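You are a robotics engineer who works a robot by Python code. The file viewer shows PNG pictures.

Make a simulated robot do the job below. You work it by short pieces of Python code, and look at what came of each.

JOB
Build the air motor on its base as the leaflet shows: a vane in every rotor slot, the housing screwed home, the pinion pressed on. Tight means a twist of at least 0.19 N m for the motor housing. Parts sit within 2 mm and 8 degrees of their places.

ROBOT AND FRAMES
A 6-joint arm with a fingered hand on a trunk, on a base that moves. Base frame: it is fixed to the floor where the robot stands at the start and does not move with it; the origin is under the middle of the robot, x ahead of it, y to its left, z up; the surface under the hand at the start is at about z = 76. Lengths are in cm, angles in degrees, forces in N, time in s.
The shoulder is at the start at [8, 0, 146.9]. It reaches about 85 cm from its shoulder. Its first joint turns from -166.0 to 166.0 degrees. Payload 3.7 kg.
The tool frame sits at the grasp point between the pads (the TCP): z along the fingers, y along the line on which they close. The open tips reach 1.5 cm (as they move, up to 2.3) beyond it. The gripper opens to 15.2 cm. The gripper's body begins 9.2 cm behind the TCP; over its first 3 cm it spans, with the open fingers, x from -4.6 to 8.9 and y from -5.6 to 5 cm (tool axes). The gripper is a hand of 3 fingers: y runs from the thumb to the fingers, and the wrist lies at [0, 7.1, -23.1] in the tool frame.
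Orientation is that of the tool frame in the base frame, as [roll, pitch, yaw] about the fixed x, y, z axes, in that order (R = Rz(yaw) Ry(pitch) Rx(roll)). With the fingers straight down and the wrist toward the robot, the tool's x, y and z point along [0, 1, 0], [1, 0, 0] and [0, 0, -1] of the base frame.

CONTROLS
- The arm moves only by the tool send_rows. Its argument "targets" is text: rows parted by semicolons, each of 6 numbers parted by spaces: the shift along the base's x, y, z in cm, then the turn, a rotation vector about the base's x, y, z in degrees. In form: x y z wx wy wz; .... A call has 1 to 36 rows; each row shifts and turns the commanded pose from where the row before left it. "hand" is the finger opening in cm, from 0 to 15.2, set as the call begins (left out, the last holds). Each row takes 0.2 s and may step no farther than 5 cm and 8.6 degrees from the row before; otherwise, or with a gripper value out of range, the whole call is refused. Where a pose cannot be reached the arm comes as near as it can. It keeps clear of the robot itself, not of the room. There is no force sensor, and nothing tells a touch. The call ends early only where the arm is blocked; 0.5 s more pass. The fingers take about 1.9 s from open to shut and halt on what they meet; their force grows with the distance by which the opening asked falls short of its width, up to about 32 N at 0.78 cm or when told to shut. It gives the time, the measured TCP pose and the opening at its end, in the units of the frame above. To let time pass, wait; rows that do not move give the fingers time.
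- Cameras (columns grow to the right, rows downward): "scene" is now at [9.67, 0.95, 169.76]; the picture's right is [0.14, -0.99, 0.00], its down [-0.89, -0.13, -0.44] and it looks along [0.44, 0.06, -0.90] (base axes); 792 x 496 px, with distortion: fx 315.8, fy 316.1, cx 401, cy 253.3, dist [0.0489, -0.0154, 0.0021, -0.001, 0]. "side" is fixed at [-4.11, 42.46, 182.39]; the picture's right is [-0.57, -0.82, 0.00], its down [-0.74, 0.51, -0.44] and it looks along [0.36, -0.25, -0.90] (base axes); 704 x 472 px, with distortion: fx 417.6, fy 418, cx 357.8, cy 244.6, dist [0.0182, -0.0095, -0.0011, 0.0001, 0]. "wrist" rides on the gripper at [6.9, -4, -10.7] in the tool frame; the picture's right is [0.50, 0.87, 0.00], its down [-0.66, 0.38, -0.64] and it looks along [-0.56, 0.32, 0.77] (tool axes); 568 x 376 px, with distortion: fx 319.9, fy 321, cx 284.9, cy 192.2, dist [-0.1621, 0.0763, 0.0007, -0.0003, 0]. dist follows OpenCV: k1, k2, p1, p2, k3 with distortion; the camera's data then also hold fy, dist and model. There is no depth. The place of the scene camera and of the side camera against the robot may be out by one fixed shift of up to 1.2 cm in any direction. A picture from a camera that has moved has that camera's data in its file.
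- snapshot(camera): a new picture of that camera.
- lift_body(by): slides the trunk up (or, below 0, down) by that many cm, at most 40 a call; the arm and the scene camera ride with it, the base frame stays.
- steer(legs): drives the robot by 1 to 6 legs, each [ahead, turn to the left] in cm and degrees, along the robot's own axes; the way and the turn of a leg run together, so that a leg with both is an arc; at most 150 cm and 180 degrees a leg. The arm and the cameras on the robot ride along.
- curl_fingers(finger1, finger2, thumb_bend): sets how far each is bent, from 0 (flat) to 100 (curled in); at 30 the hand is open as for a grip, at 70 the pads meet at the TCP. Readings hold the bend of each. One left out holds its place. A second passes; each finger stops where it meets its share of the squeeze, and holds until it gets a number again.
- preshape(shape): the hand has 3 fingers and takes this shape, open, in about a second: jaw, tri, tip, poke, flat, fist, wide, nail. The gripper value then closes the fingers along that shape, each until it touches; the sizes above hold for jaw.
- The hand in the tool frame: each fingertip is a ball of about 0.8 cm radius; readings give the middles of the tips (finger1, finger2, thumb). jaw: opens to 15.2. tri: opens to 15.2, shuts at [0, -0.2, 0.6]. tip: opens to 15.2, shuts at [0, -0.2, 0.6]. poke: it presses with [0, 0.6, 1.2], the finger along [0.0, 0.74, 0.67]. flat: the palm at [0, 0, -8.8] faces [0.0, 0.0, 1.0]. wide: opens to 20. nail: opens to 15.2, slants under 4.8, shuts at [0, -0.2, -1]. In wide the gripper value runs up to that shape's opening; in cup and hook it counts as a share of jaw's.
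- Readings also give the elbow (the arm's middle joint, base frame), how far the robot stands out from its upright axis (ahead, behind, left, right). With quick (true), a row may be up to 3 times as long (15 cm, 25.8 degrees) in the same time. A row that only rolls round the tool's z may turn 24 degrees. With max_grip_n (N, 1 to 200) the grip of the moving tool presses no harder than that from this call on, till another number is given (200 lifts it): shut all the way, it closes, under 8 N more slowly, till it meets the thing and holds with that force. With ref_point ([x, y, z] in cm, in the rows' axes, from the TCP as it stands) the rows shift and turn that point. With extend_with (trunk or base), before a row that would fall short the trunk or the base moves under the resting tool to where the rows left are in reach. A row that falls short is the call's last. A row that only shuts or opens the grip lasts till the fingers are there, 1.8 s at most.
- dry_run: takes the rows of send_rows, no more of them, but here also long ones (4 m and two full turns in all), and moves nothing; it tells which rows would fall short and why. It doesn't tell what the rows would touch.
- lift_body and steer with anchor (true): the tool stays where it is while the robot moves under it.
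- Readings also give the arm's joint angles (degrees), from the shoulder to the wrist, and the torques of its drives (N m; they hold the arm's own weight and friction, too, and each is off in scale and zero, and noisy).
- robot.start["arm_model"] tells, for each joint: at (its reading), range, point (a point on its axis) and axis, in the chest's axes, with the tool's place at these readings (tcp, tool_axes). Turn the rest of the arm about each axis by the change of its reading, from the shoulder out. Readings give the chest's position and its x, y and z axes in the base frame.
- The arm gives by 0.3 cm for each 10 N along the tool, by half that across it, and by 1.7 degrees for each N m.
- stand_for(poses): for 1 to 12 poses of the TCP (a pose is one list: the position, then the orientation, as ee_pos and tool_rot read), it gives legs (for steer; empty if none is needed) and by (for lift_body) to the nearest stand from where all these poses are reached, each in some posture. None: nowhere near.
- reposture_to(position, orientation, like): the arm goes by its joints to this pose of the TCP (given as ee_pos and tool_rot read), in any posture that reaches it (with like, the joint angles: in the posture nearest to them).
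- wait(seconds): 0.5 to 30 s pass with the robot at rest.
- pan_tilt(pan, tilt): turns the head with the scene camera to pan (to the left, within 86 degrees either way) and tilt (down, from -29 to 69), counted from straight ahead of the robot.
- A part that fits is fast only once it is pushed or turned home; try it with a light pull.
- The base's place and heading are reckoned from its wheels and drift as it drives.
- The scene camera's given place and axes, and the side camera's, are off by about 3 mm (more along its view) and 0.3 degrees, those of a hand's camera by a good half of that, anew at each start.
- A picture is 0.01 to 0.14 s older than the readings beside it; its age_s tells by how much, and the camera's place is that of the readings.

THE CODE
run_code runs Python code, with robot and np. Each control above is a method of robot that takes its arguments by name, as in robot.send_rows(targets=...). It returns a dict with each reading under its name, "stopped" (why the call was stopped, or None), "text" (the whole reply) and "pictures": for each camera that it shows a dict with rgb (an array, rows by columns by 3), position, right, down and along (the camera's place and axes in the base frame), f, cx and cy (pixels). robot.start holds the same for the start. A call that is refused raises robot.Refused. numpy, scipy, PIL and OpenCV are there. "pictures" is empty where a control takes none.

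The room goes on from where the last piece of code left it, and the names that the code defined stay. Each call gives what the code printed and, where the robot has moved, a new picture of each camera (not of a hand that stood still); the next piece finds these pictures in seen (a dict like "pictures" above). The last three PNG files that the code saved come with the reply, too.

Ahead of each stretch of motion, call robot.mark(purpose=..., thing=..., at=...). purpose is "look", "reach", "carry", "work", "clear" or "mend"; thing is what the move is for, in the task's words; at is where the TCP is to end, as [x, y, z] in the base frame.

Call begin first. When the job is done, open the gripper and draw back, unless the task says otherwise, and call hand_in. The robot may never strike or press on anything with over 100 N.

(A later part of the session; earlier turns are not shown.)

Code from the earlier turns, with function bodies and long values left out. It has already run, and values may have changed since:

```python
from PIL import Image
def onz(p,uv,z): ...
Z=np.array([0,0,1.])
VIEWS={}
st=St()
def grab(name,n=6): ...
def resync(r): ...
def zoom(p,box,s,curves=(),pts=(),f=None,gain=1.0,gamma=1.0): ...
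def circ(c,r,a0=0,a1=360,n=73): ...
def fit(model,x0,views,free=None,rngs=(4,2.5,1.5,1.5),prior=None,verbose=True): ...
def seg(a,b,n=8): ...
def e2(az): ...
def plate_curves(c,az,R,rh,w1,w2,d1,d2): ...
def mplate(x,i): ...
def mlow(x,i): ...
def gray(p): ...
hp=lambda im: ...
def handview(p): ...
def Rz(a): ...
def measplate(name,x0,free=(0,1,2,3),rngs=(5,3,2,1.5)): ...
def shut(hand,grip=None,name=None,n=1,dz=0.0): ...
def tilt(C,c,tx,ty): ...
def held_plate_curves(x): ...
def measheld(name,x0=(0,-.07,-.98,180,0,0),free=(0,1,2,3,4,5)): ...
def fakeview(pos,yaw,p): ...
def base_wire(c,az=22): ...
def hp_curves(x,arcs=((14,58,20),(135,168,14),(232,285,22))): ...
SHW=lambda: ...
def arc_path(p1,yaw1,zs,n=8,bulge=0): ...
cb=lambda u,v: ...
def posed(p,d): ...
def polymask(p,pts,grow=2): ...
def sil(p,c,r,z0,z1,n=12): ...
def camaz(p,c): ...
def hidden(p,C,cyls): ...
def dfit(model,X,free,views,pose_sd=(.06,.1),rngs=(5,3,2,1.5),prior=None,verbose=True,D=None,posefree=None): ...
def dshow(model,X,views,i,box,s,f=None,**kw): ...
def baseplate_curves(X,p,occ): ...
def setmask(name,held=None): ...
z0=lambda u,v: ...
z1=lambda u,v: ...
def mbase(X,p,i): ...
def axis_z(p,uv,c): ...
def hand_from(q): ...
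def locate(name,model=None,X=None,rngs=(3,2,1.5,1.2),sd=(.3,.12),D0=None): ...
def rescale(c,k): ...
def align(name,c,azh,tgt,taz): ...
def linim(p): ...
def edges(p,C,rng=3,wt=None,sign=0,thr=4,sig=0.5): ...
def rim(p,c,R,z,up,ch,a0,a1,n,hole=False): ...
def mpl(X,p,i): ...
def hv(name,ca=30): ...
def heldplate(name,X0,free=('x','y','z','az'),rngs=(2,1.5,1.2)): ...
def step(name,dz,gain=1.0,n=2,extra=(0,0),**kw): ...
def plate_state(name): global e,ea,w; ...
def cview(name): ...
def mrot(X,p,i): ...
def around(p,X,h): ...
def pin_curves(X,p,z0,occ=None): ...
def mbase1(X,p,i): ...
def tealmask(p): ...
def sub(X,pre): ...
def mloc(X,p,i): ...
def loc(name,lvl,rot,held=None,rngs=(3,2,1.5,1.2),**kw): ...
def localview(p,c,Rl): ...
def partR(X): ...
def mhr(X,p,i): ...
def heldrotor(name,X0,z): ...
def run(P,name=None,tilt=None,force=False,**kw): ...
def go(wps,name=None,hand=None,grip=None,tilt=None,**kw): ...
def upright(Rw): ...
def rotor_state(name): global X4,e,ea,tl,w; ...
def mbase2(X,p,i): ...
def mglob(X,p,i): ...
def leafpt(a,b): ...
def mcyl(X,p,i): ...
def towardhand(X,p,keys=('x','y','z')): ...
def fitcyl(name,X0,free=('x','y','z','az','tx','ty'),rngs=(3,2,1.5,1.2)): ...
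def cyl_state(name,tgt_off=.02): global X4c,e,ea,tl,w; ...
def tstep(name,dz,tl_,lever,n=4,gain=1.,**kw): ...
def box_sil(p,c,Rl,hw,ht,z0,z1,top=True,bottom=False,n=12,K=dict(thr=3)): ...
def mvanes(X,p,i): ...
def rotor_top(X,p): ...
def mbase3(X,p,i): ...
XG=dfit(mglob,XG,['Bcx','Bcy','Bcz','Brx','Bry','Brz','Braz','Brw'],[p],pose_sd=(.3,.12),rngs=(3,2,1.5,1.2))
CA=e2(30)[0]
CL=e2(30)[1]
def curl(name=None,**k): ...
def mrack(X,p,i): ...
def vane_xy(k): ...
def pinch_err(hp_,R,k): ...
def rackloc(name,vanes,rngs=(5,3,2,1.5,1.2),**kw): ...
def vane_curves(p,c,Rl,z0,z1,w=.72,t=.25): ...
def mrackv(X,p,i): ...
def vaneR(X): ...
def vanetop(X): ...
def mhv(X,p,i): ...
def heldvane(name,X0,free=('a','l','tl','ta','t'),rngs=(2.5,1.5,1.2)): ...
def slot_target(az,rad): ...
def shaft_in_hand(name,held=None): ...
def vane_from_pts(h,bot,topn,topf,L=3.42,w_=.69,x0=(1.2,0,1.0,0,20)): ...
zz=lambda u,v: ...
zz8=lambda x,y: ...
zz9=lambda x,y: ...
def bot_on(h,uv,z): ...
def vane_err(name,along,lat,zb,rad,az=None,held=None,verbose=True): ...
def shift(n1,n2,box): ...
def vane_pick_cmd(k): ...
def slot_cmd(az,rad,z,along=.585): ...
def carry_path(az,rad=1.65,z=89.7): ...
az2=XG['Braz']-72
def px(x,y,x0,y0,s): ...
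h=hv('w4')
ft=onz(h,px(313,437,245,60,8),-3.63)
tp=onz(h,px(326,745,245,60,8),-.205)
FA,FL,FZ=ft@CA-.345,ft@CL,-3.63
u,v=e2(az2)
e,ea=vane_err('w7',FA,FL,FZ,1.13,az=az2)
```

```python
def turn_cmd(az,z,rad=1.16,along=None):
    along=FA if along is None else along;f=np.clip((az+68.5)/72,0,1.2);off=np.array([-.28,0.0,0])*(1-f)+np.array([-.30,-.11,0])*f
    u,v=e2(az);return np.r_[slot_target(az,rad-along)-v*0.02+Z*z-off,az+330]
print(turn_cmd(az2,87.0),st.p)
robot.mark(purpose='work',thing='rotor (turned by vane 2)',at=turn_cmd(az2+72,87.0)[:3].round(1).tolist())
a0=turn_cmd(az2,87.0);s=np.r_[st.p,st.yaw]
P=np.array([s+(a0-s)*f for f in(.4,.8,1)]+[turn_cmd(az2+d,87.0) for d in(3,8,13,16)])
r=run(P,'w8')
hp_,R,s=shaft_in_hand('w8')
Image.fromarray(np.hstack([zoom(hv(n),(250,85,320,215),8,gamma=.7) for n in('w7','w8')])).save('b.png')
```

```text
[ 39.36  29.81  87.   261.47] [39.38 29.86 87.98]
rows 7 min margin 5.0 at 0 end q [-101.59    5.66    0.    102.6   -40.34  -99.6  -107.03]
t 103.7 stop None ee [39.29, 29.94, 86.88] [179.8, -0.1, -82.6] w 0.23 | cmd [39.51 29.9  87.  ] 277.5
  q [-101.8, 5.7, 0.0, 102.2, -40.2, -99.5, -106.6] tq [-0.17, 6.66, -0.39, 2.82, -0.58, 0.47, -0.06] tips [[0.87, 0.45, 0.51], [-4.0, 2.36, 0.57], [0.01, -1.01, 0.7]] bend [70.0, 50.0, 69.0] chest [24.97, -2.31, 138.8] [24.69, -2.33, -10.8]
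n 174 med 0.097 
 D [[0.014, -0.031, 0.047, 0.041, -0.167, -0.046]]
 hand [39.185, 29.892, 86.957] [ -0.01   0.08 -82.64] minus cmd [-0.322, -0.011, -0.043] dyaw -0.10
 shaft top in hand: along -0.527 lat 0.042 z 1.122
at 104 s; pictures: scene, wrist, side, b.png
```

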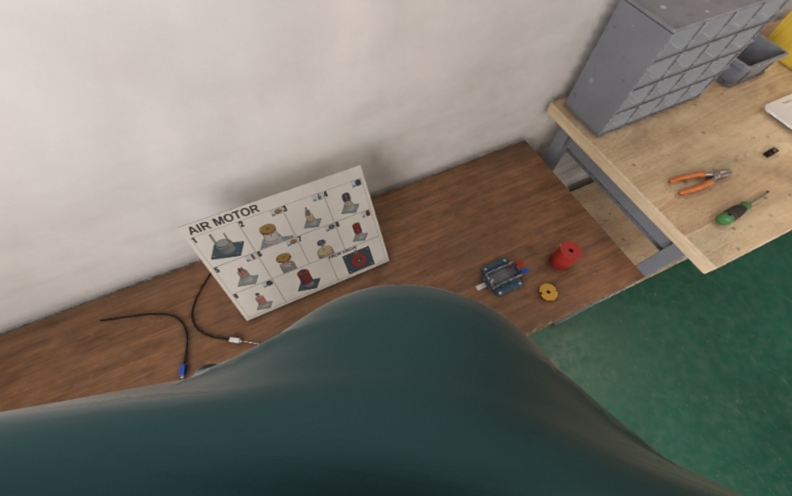

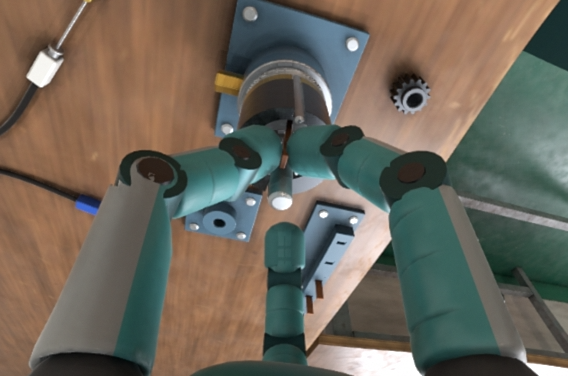

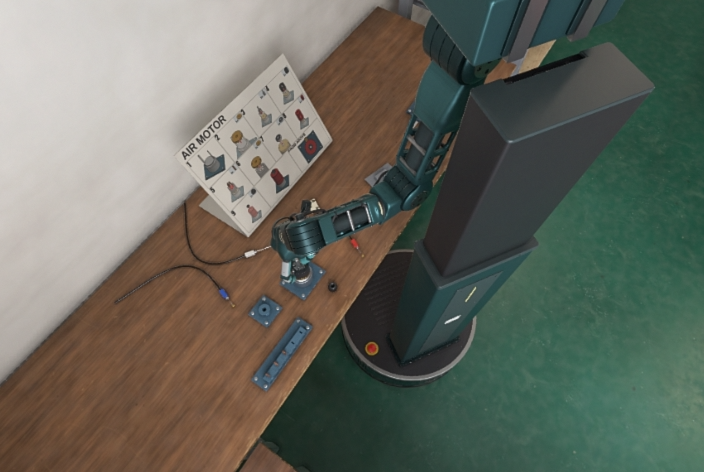

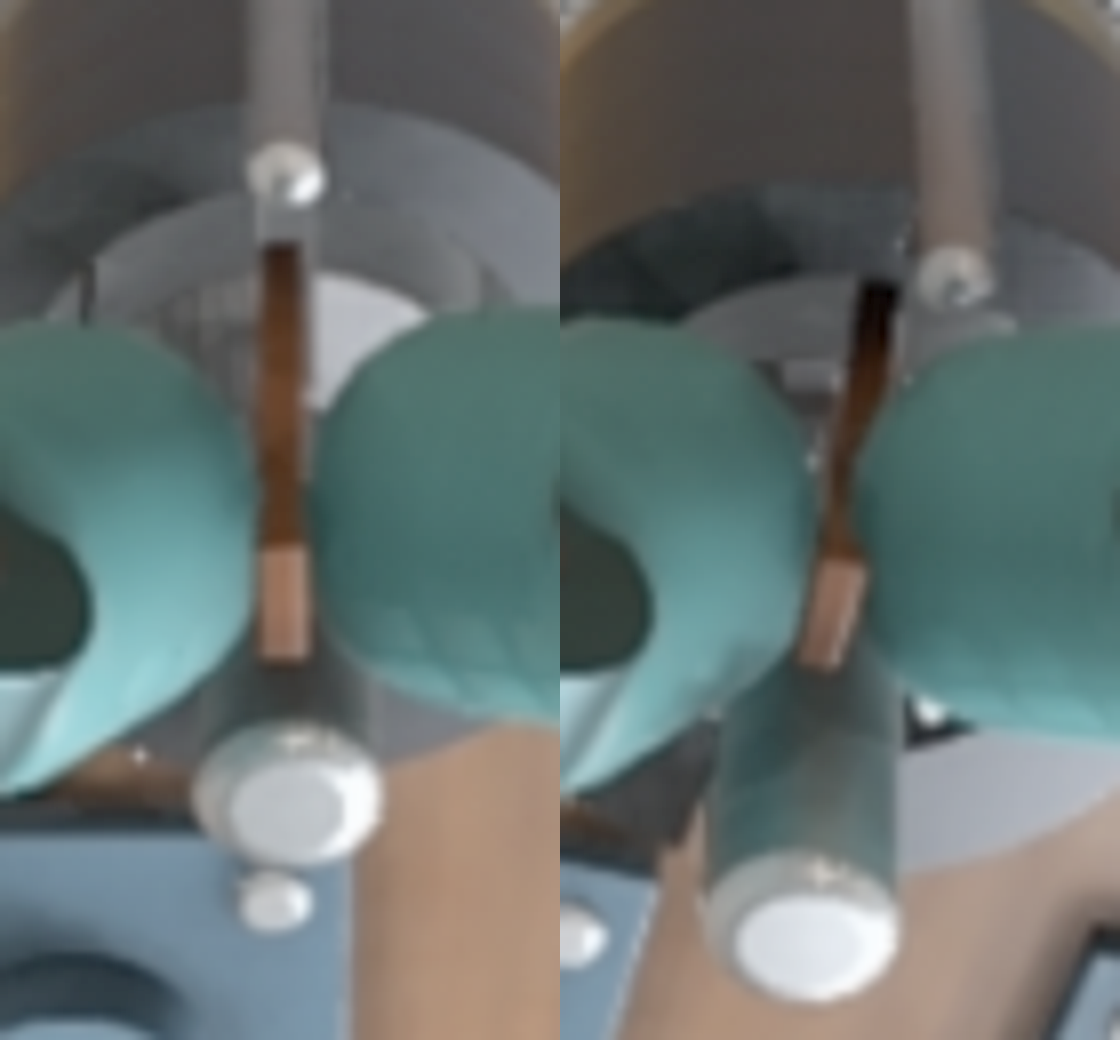

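```python
q=VIEWS['w8']['q']
def slots(az,z=84.68):
    c=slot_target(0,0)+Z*z;o=[]
    for k in range(5):
        u,v=e2(az+72*k);o.append(np.array([c+u*1.41+v*.175-Z*.9,c+u*1.41+v*.175,c+u*.6+v*.175,c+u*.6-v*.175,c+u*1.41-v*.175,c+u*1.41-v*.175-Z*.9]))
    return o
Image.fromarray(np.vstack([np.hstack([zoom(q,(255,110,325,185),8,slots(az2+d) if d is not None else (),gamma=.6) for d in dd]) for dd in((None,0),(6,12))])).save('b.png')
print(shift('w7','w8',(228,143,258,168)),shift('w7','w8',(318,133,348,153)))
```

```text
(array([ 0.05, -0.1 ]), 0.92) (array([0.28, 1.06]), 0.98)
at 104 s; pictures: b.png
```

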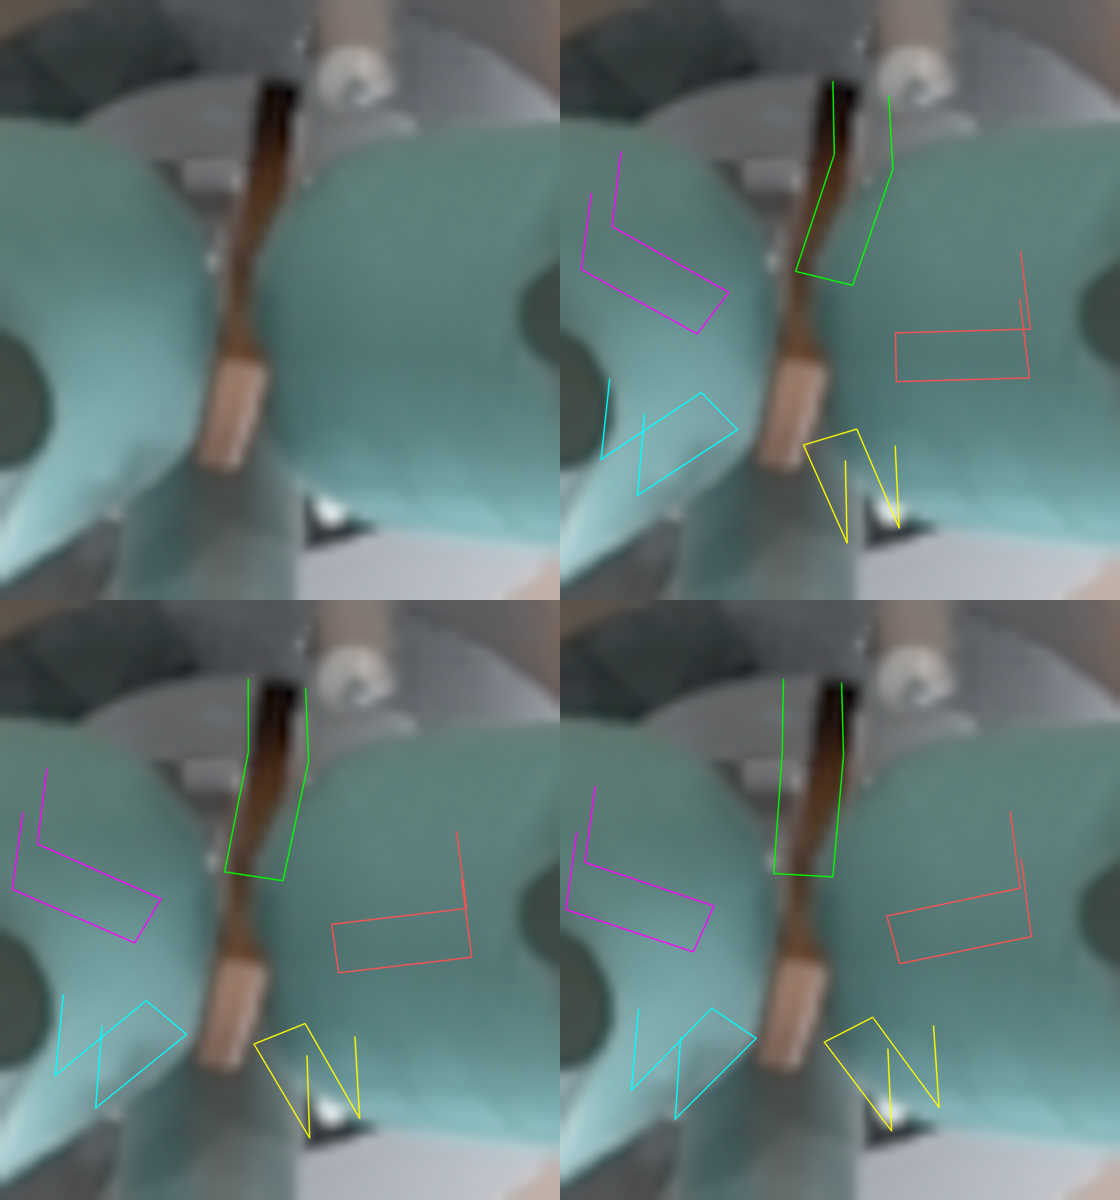

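```python
grab('w8b',16)
p=VIEWS['w8b'];q=dict(VIEWS['w8']['q']);q['rgb']=p['rgb']
c=slot_target(0,0)
cur=[circ(c+Z*88.08,.36,0,360,40),circ(c+Z*87.93,.5,0,360,40),circ(c+Z*84.68,1.41,0,360,60)]+list(sil(q,c+Z*84.68,.5,84.7,87.9,5))
Image.fromarray(np.hstack([zoom(q,(262,112,312,215),11,gamma=.75),zoom(q,(262,112,312,215),11,cur,gamma=.75)])).save('a.png')
dshow(mglob,XG,[VIEWS['w8']],0,(180,0,400,240),4.5,f='b.png');
```

```text
at 104 s; pictures: a.png, b.png
```

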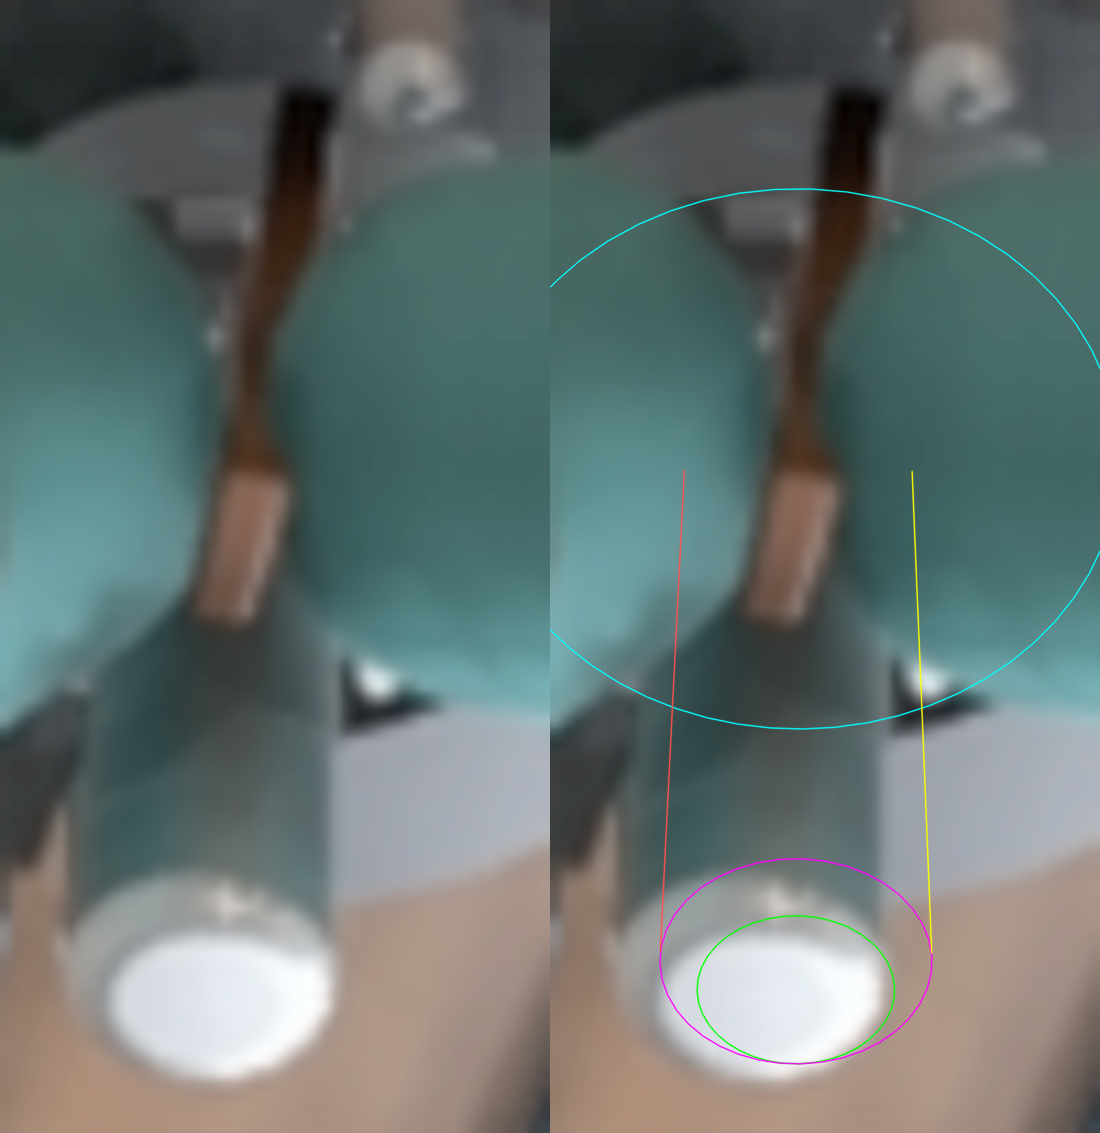

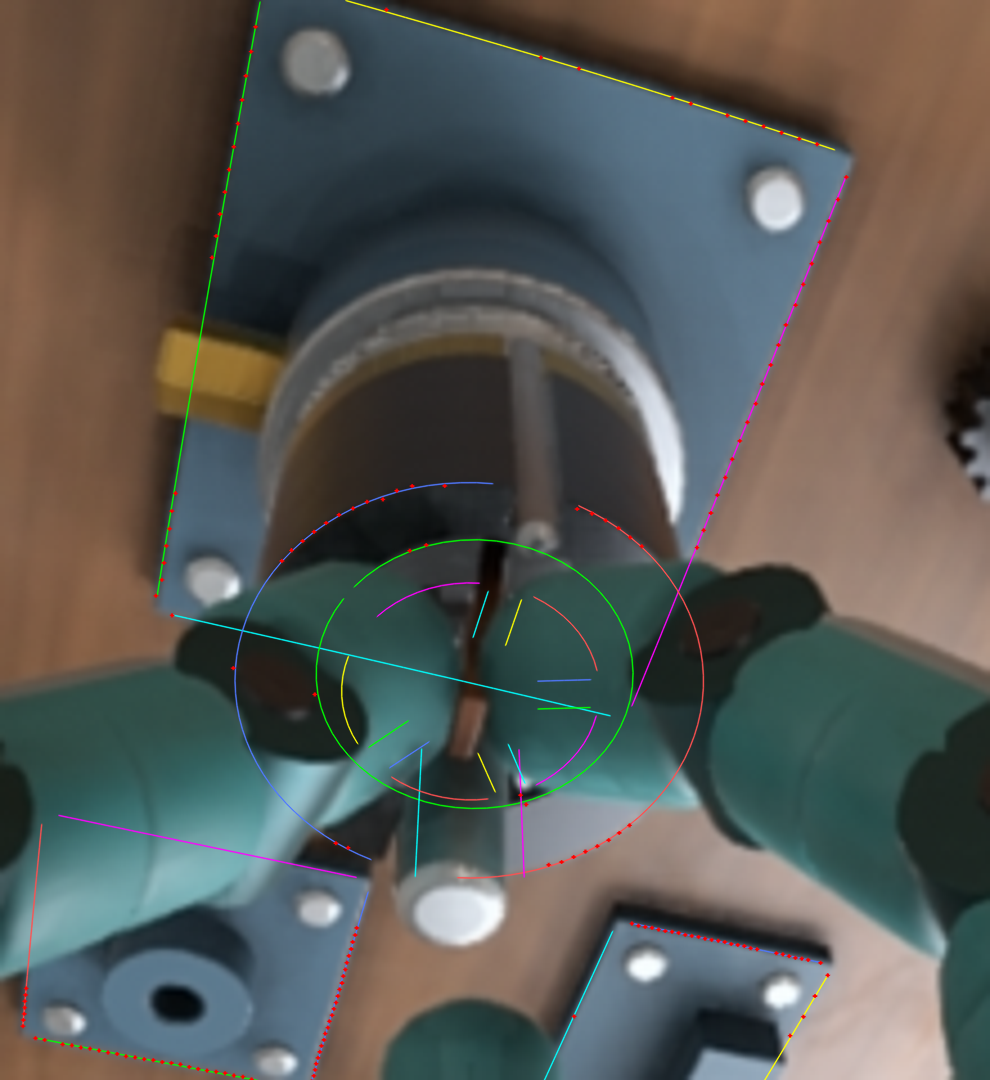

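```python
robot.mark(purpose='clear',thing='vane 2',at=st.p.round(1).tolist())
r=curl('w9',finger1=65.5,thumb_bend=65.5)
hp_,R,s=shaft_in_hand('w9',held=np.array([[0,0,0],[0,.01,0],[.01,0,0.]]))
q=VIEWS['w9']['q']
Image.fromarray(np.hstack([zoom(q,(255,105,320,215),9,gamma=.75),zoom(q,(255,105,320,215),9,slots(az2)+[circ(slot_target(0,0)+Z*87.93,.5,0,360,40)],gamma=.75)])).save('a.png')
```

```text
t 104.7 stop None ee [39.3, 29.98, 86.88] [179.8, -0.1, -82.6] w 1.64 | cmd [39.51 29.9  87.  ] 277.5
  q [-101.8, 5.8, 0.0, 102.1, -40.2, -99.5, -106.6] tq [-0.21, 6.33, -0.41, 2.83, -0.55, 0.24, -0.04] tips [[1.64, 0.9, 0.62], [-4.0, 2.36, 0.57], [-0.06, -1.79, 0.64]] bend [65.0, 50.0, 65.0] chest [24.97, -2.3, 138.8] [24.69, -2.33, -10.8]
n 262 med 0.145 
 D [[0.0, -0.043, 0.038, 0.103, -0.218, -0.058]]
 hand [39.186, 29.926, 86.961] [  0.05   0.14 -82.68] minus cmd [-0.321, 0.023, -0.039] dyaw -0.15
 shaft top in hand: along -0.501 lat 0.022 z 1.118
at 105 s; pictures: scene, wrist, side, a.png
```

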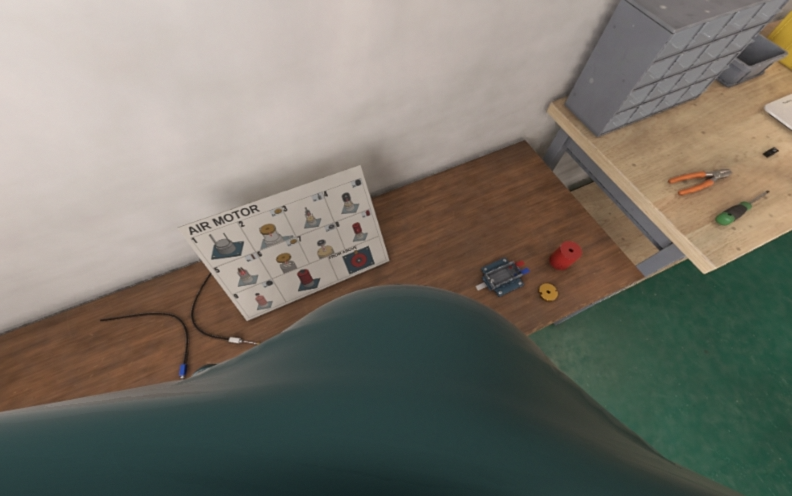

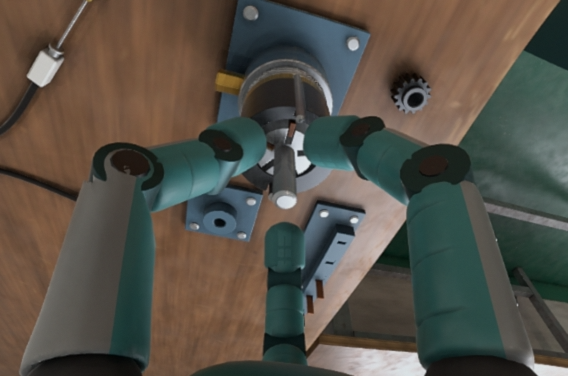

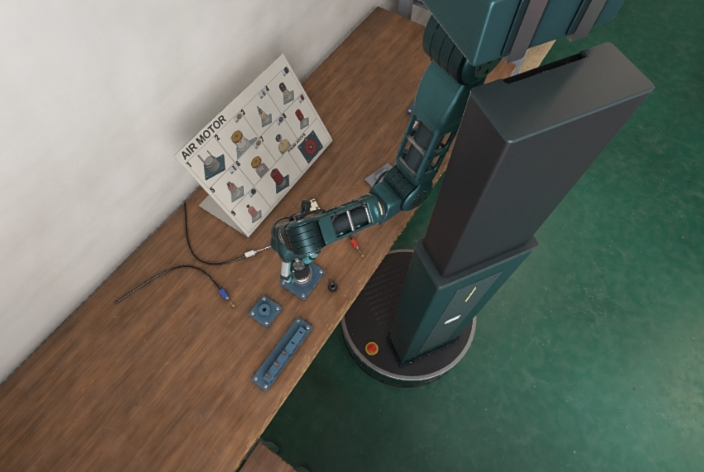

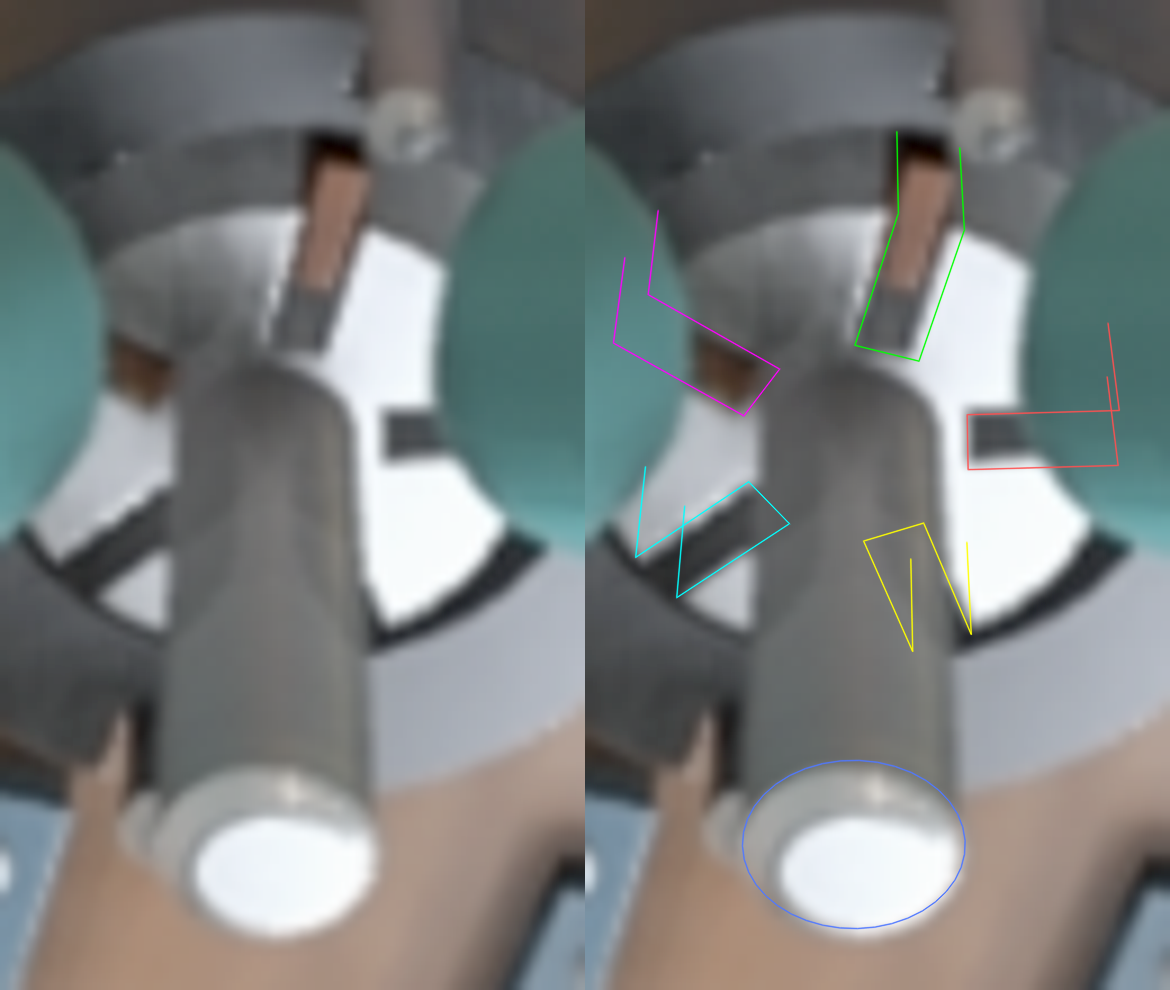

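```python
NOH=np.array([[0,0,0],[0,.01,0],[.01,0,0.]])
GC=np.array([.08,0,0])
def shaft_cmd(yaw,z=87.65,extra=np.zeros(3)):
    f=np.clip((yaw-261.5)/72,0,1.2);off=np.array([-.30,0.0,0])*(1-f)+np.array([-.30,-.11,0])*f
    return np.r_[slot_target(0,0)+Z*z-Rz(yaw)@GC-off+extra,yaw]
t=shaft_cmd(260);print(t)
robot.mark(purpose='reach',thing='rotor shaft',at=t[:3].round(1).tolist())
s=np.r_[st.p,st.yaw]
P=np.array([s+(t-s)*np.array([f,f,g,f]) for f,g in((.25,.6),(.65,1),(1,1))])
r=run(P,'w10')
hp_,R,s=shaft_in_hand('w10',held=NOH);print(s)
q=VIEWS['w10']['q']
zoom(q,(225,95,345,225),8,slots(az2)+[circ(slot_target(0,0)+Z*87.93,.5,0,360,40)],gamma=.75,f='a.png');
```

```text
[ 39.21  30.41  87.65 260.  ]
rows 3 min margin 4.2 at 2 end q [-101.93   10.26    0.     97.98  -42.48 -110.82  -93.89]
t 105.7 stop None ee [39.18, 30.47, 87.43] [179.9, -0.2, -100.0] w 1.64 | cmd [39.21 30.41 87.65] 260.0
  q [-102.0, 10.3, 0.0, 97.4, -42.3, -110.7, -93.6] tq [-0.54, 6.75, -0.5, 2.85, -0.57, -0.02, -0.06] tips [[1.64, 0.9, 0.62], [-4.0, 2.36, 0.57], [-0.06, -1.79, 0.64]] bend [65.0, 50.0, 65.0] chest [24.98, -2.27, 138.8] [24.69, -2.33, -10.8]
n 225 med 0.139 
 D [[-0.061, 0.046, 0.002, 0.014, -0.102, -0.068]]
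 hand [38.994, 30.47, 87.555] [  0.04  -0.11 -99.98] minus cmd [-0.219, 0.057, -0.095] dyaw 0.02
 shaft top in hand: along 0.096 lat -0.136 z 0.524
[ 0.15 -0.07  0.52]
at 106 s; pictures: scene, wrist, side, a.png
```

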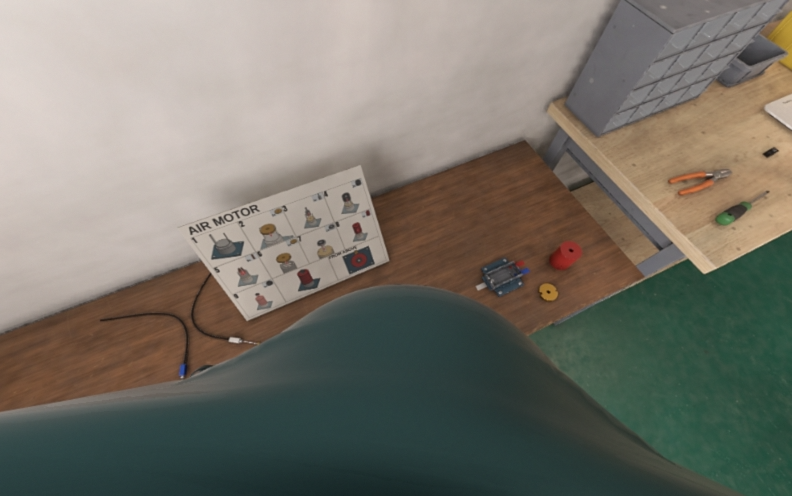

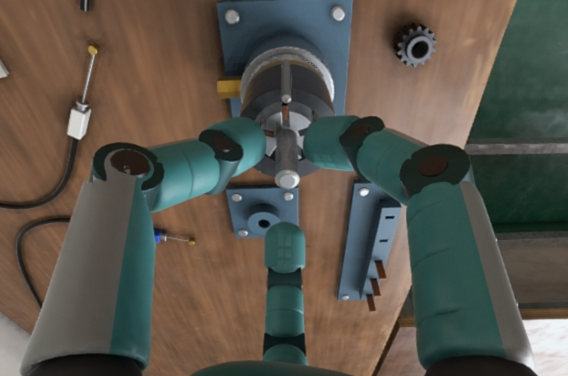

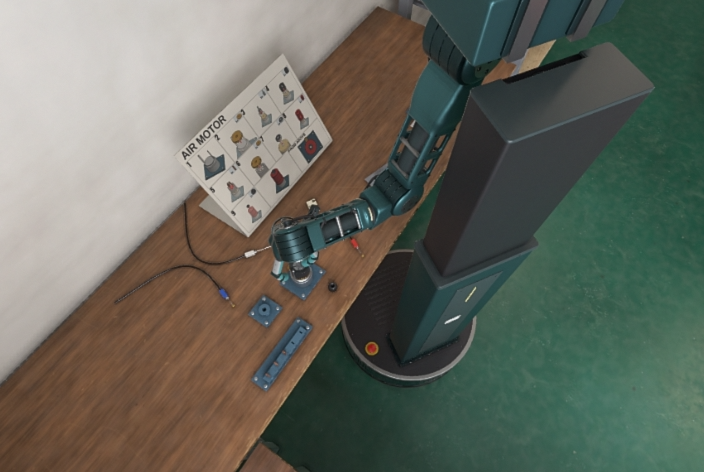

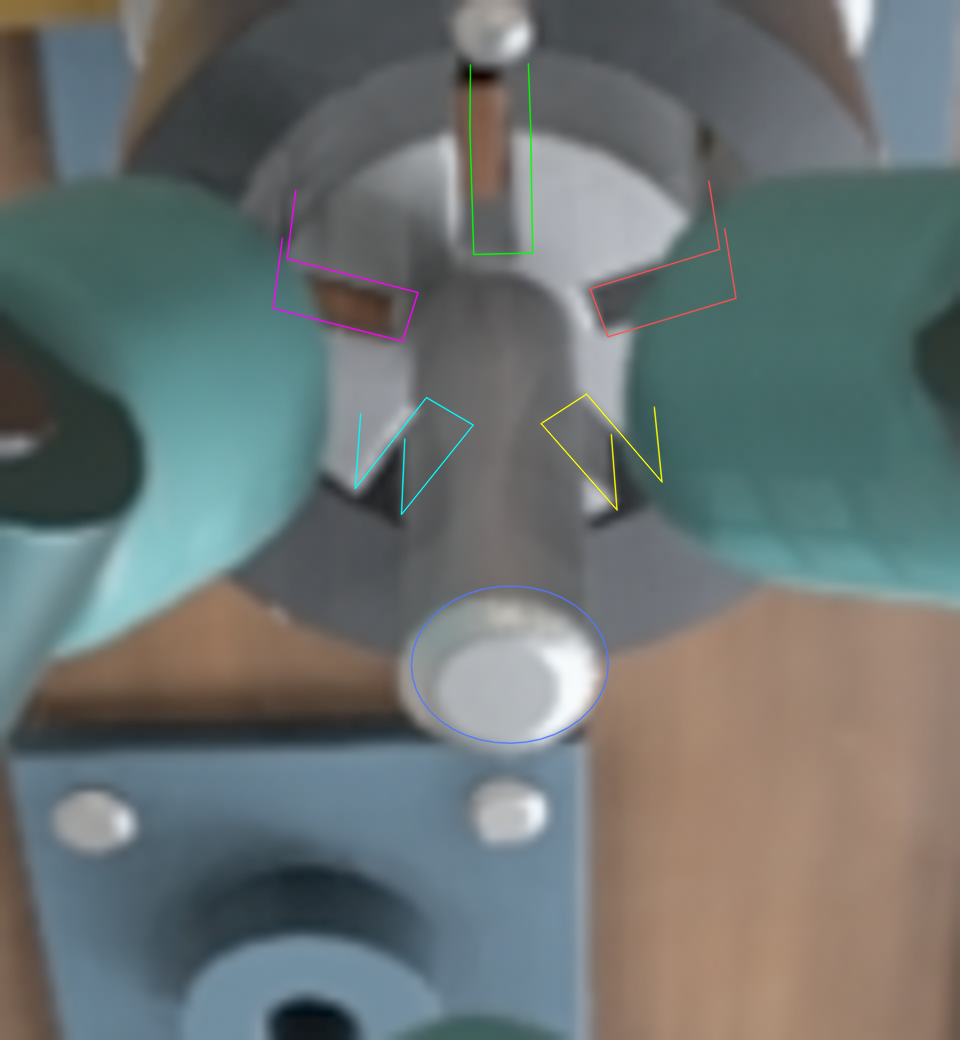

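```python
r=curl(finger2=66)
r=curl('w11',finger1=69,finger2=69,thumb_bend=69)
hp_,R,s=shaft_in_hand('w11',held=NOH);print(s)
q=VIEWS['w11']['q']
zoom(q,(225,95,345,225),8,slots(az2)+[circ(slot_target(0,0)+Z*87.93,.5,0,360,40)],gamma=.75,f='a.png');
```

```text
t 107.0 stop None ee [39.17, 30.46, 87.44] [179.9, -0.2, -100.0] w 1.64 | cmd [39.21 30.41 87.65] 260.0
  q [-102.0, 10.3, 0.0, 97.5, -42.3, -110.7, -93.6] tq [-0.33, 7.14, -0.4, 2.71, -0.55, 0.09, -0.02] tips [[1.64, 0.9, 0.62], [-2.04, 1.21, 0.8], [-0.06, -1.79, 0.64]] bend [65.0, 62.0, 65.0] chest [24.98, -2.29, 138.8] [24.69, -2.33, -10.8]
t 108.3 stop None ee [39.17, 30.43, 87.47] [179.9, -0.2, -100.0] w 0.4 | cmd [39.21 30.41 87.65] 260.0
  q [-102.0, 10.3, 0.0, 97.6, -42.3, -110.8, -93.7] tq [-0.26, 6.94, -0.44, 2.61, -0.5, 0.31, 0.04] tips [[1.03, 0.61, 0.85], [-1.04, 0.62, 0.75], [-0.04, -0.93, 0.62]] bend [68.0, 68.0, 69.0] chest [24.98, -2.3, 138.8] [24.69, -2.33, -10.8]
n 166 med 0.141 
 D [[-0.048, 0.045, -0.032, 0.069, -0.052, -0.074]]
 hand [38.979, 30.431, 87.572] [  -0.03   -0.07 -100.  ] minus cmd [-0.234, 0.018, -0.078] dyaw -0.00
 shaft top in hand: along 0.064 lat -0.109 z 0.508
[ 0.11 -0.06  0.51]
at 108 s; pictures: scene, wrist, side, a.png
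```

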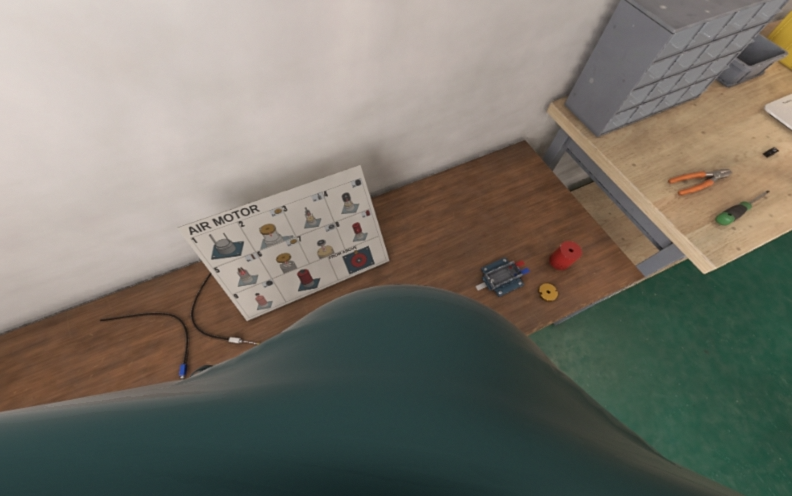

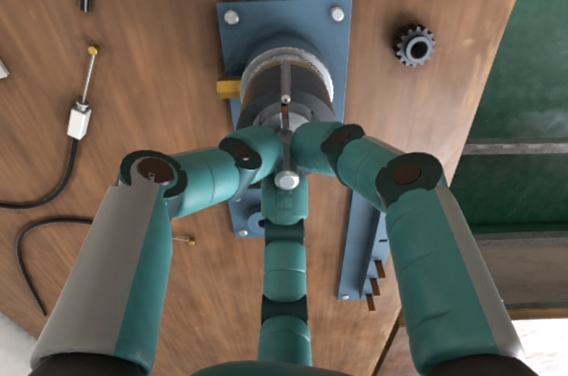

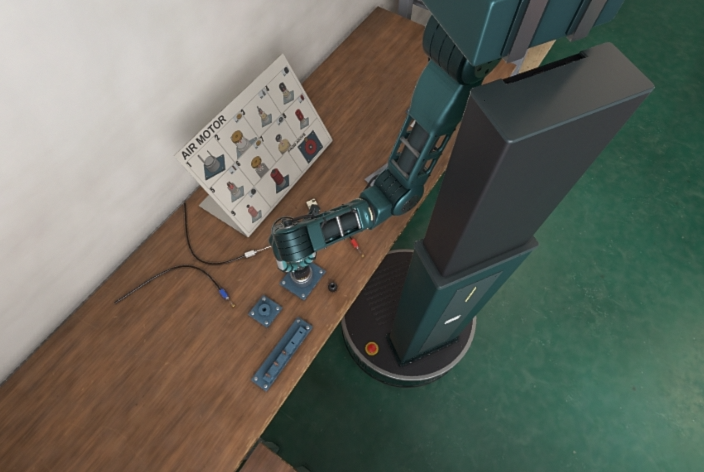

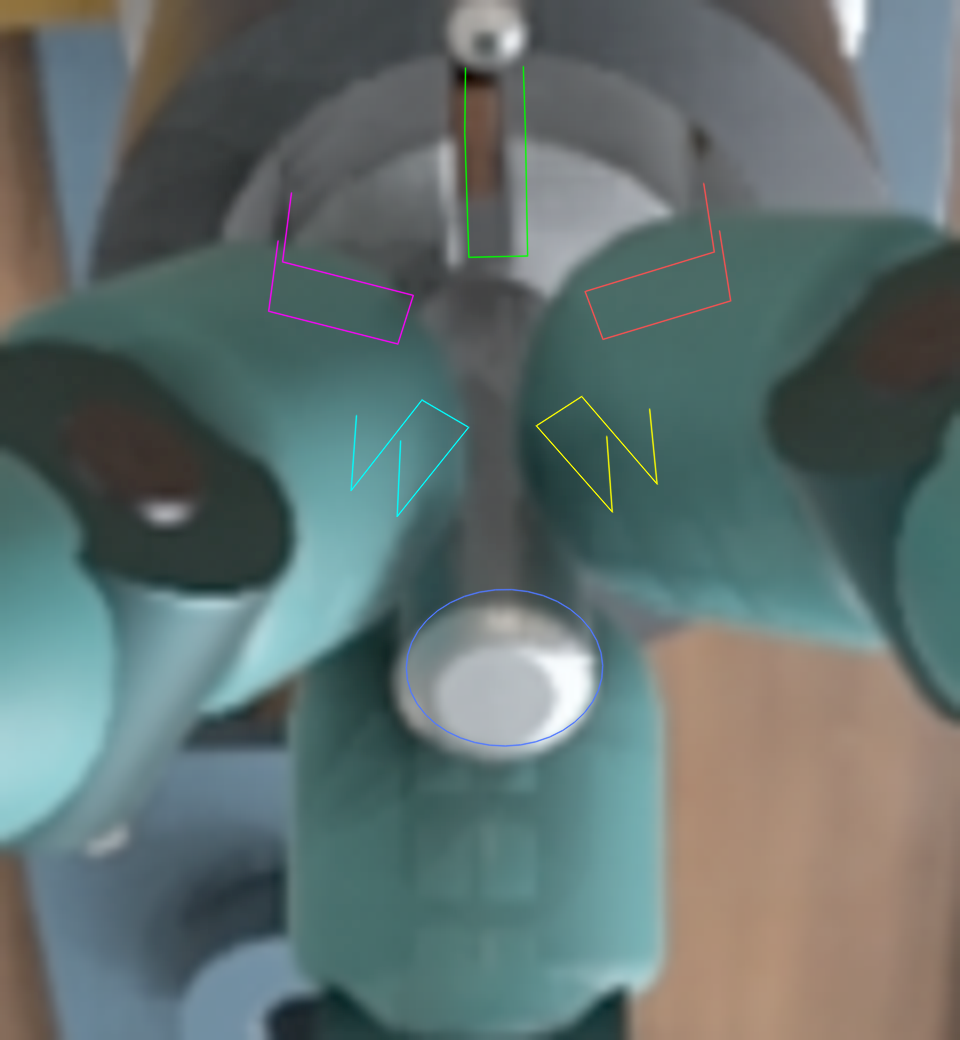

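```python
robot.mark(purpose='work',thing='rotor (turn the next slot round)',at=shaft_cmd(335)[:3].round(1).tolist())
P=np.array([shaft_cmd(y) for y in(264,271,279,284)])
r=run(P,'w12')
hp_,R,s=shaft_in_hand('w12',held=NOH);print(s)
q=VIEWS['w12']['q']
zoom(q,(225,95,345,225),8,slots(az2+25.5)+[circ(slot_target(0,0)+Z*87.93,.5,0,360,40)],gamma=.75,f='a.png');
```

```text
rows 4 min margin 6.4 at 0 end q [-101.91    5.49    0.    104.24  -39.11  -96.98 -112.55]
t 109.5 stop None ee [39.06, 30.43, 87.52] [179.8, -0.2, -75.8] w 0.52 | cmd [39.18 30.45 87.65] 284.0
  q [-102.0, 5.6, 0.0, 103.7, -39.0, -96.9, -112.4] tq [0.1, 6.37, -0.38, 3.09, -0.54, 0.46, -0.06] tips [[1.1, 0.62, 0.58], [-0.87, 0.54, 0.68], [-0.02, -1.11, 0.67]] bend [68.0, 68.0, 68.0] chest [24.97, -2.28, 138.8] [24.69, -2.33, -10.8]
n 207 med 0.114 
 D [[-0.13, 0.021, 0.107, 0.115, -0.091, -0.127]]
 hand [38.915, 30.443, 87.573] [ -0.06  -0.15 -75.87] minus cmd [-0.265, -0.003, -0.077] dyaw 0.13
 shaft top in hand: along 0.067 lat -0.088 z 0.507
[ 0.1  -0.04  0.51]
at 109 s; pictures: scene, wrist, side, a.png
```

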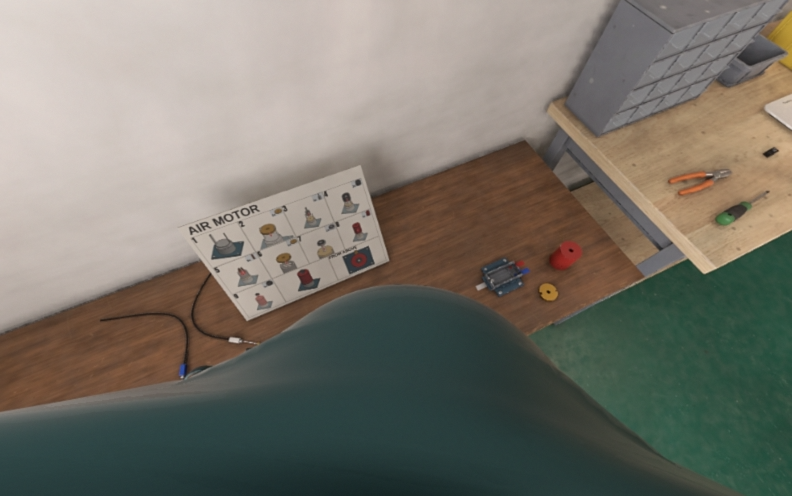

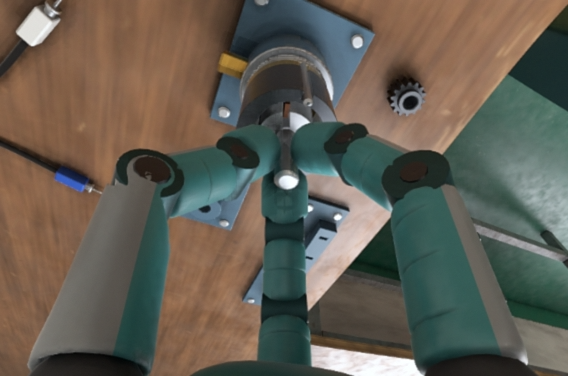

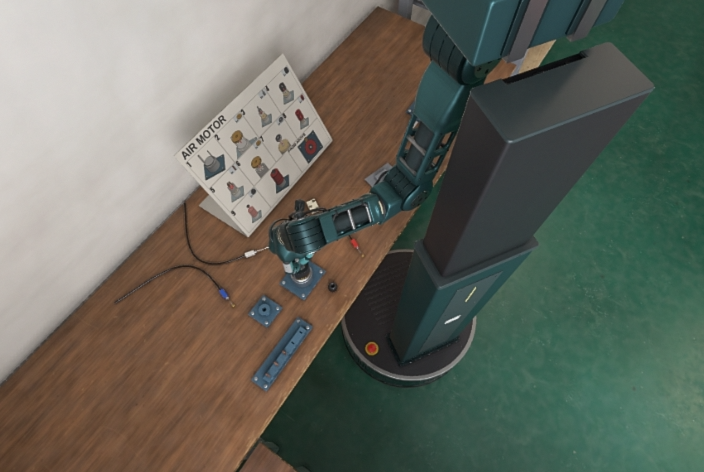

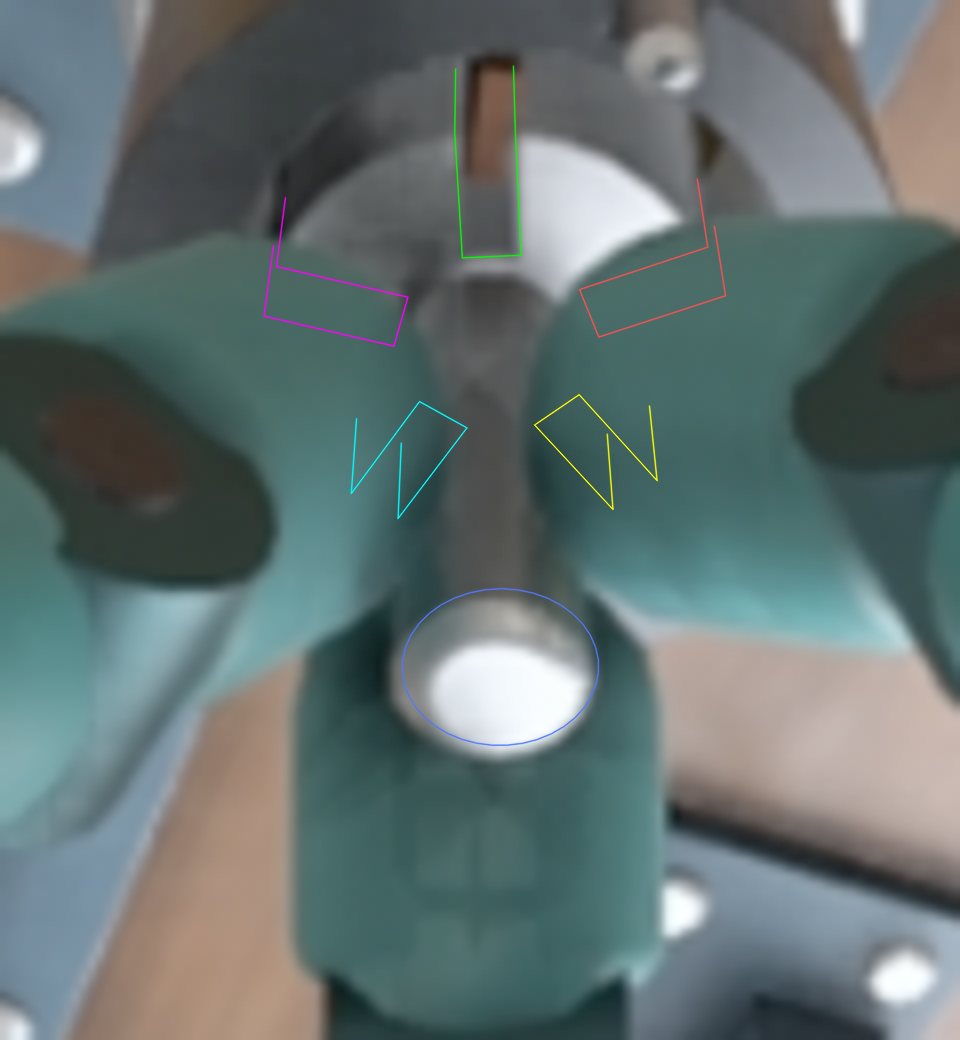

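```python
P=np.array([shaft_cmd(y) for y in(288,295,303,311,319,327,333,336)])
r=run(P,'w13')
hp_,R,s=shaft_in_hand('w13',held=NOH);print(s)
q=VIEWS['w13']['q']
zoom(q,(225,95,345,225),8,slots(az2+75)+[circ(slot_target(0,0)+Z*87.93,.5,0,360,40)],gamma=.75,f='a.png');
```

```text
rows 8 min margin 8.6 at 7 end q [ -93.99   -1.91    0.    112.95  -11.34  -72.62 -163.41]
t 111.5 stop None ee [38.96, 30.6, 87.5] [179.9, -0.1, -23.7] w 0.51 | cmd [39.13 30.48 87.65] 336.0
  q [-94.3, -1.9, 0.0, 112.5, -11.5, -72.4, -163.2] tq [-0.4, 5.01, -0.53, 3.19, -0.33, 1.0, -0.04] tips [[1.1, 0.62, 0.58], [-0.87, 0.54, 0.68], [-0.02, -1.11, 0.67]] bend [68.0, 68.0, 68.0] chest [24.99, -2.28, 138.8] [24.69, -2.33, -10.8]
n 239 med 0.143 
 D [[0.027, -0.073, 0.037, -0.032, 0.043, -0.025]]
 hand [38.85, 30.437, 87.559] [ -0.21  -0.02 -23.89] minus cmd [-0.276, -0.044, -0.091] dyaw 0.11
 shaft top in hand: along 0.037 lat -0.109 z 0.520
[ 0.09 -0.08  0.52]
at 111 s; pictures: scene, wrist, side, a.png
```

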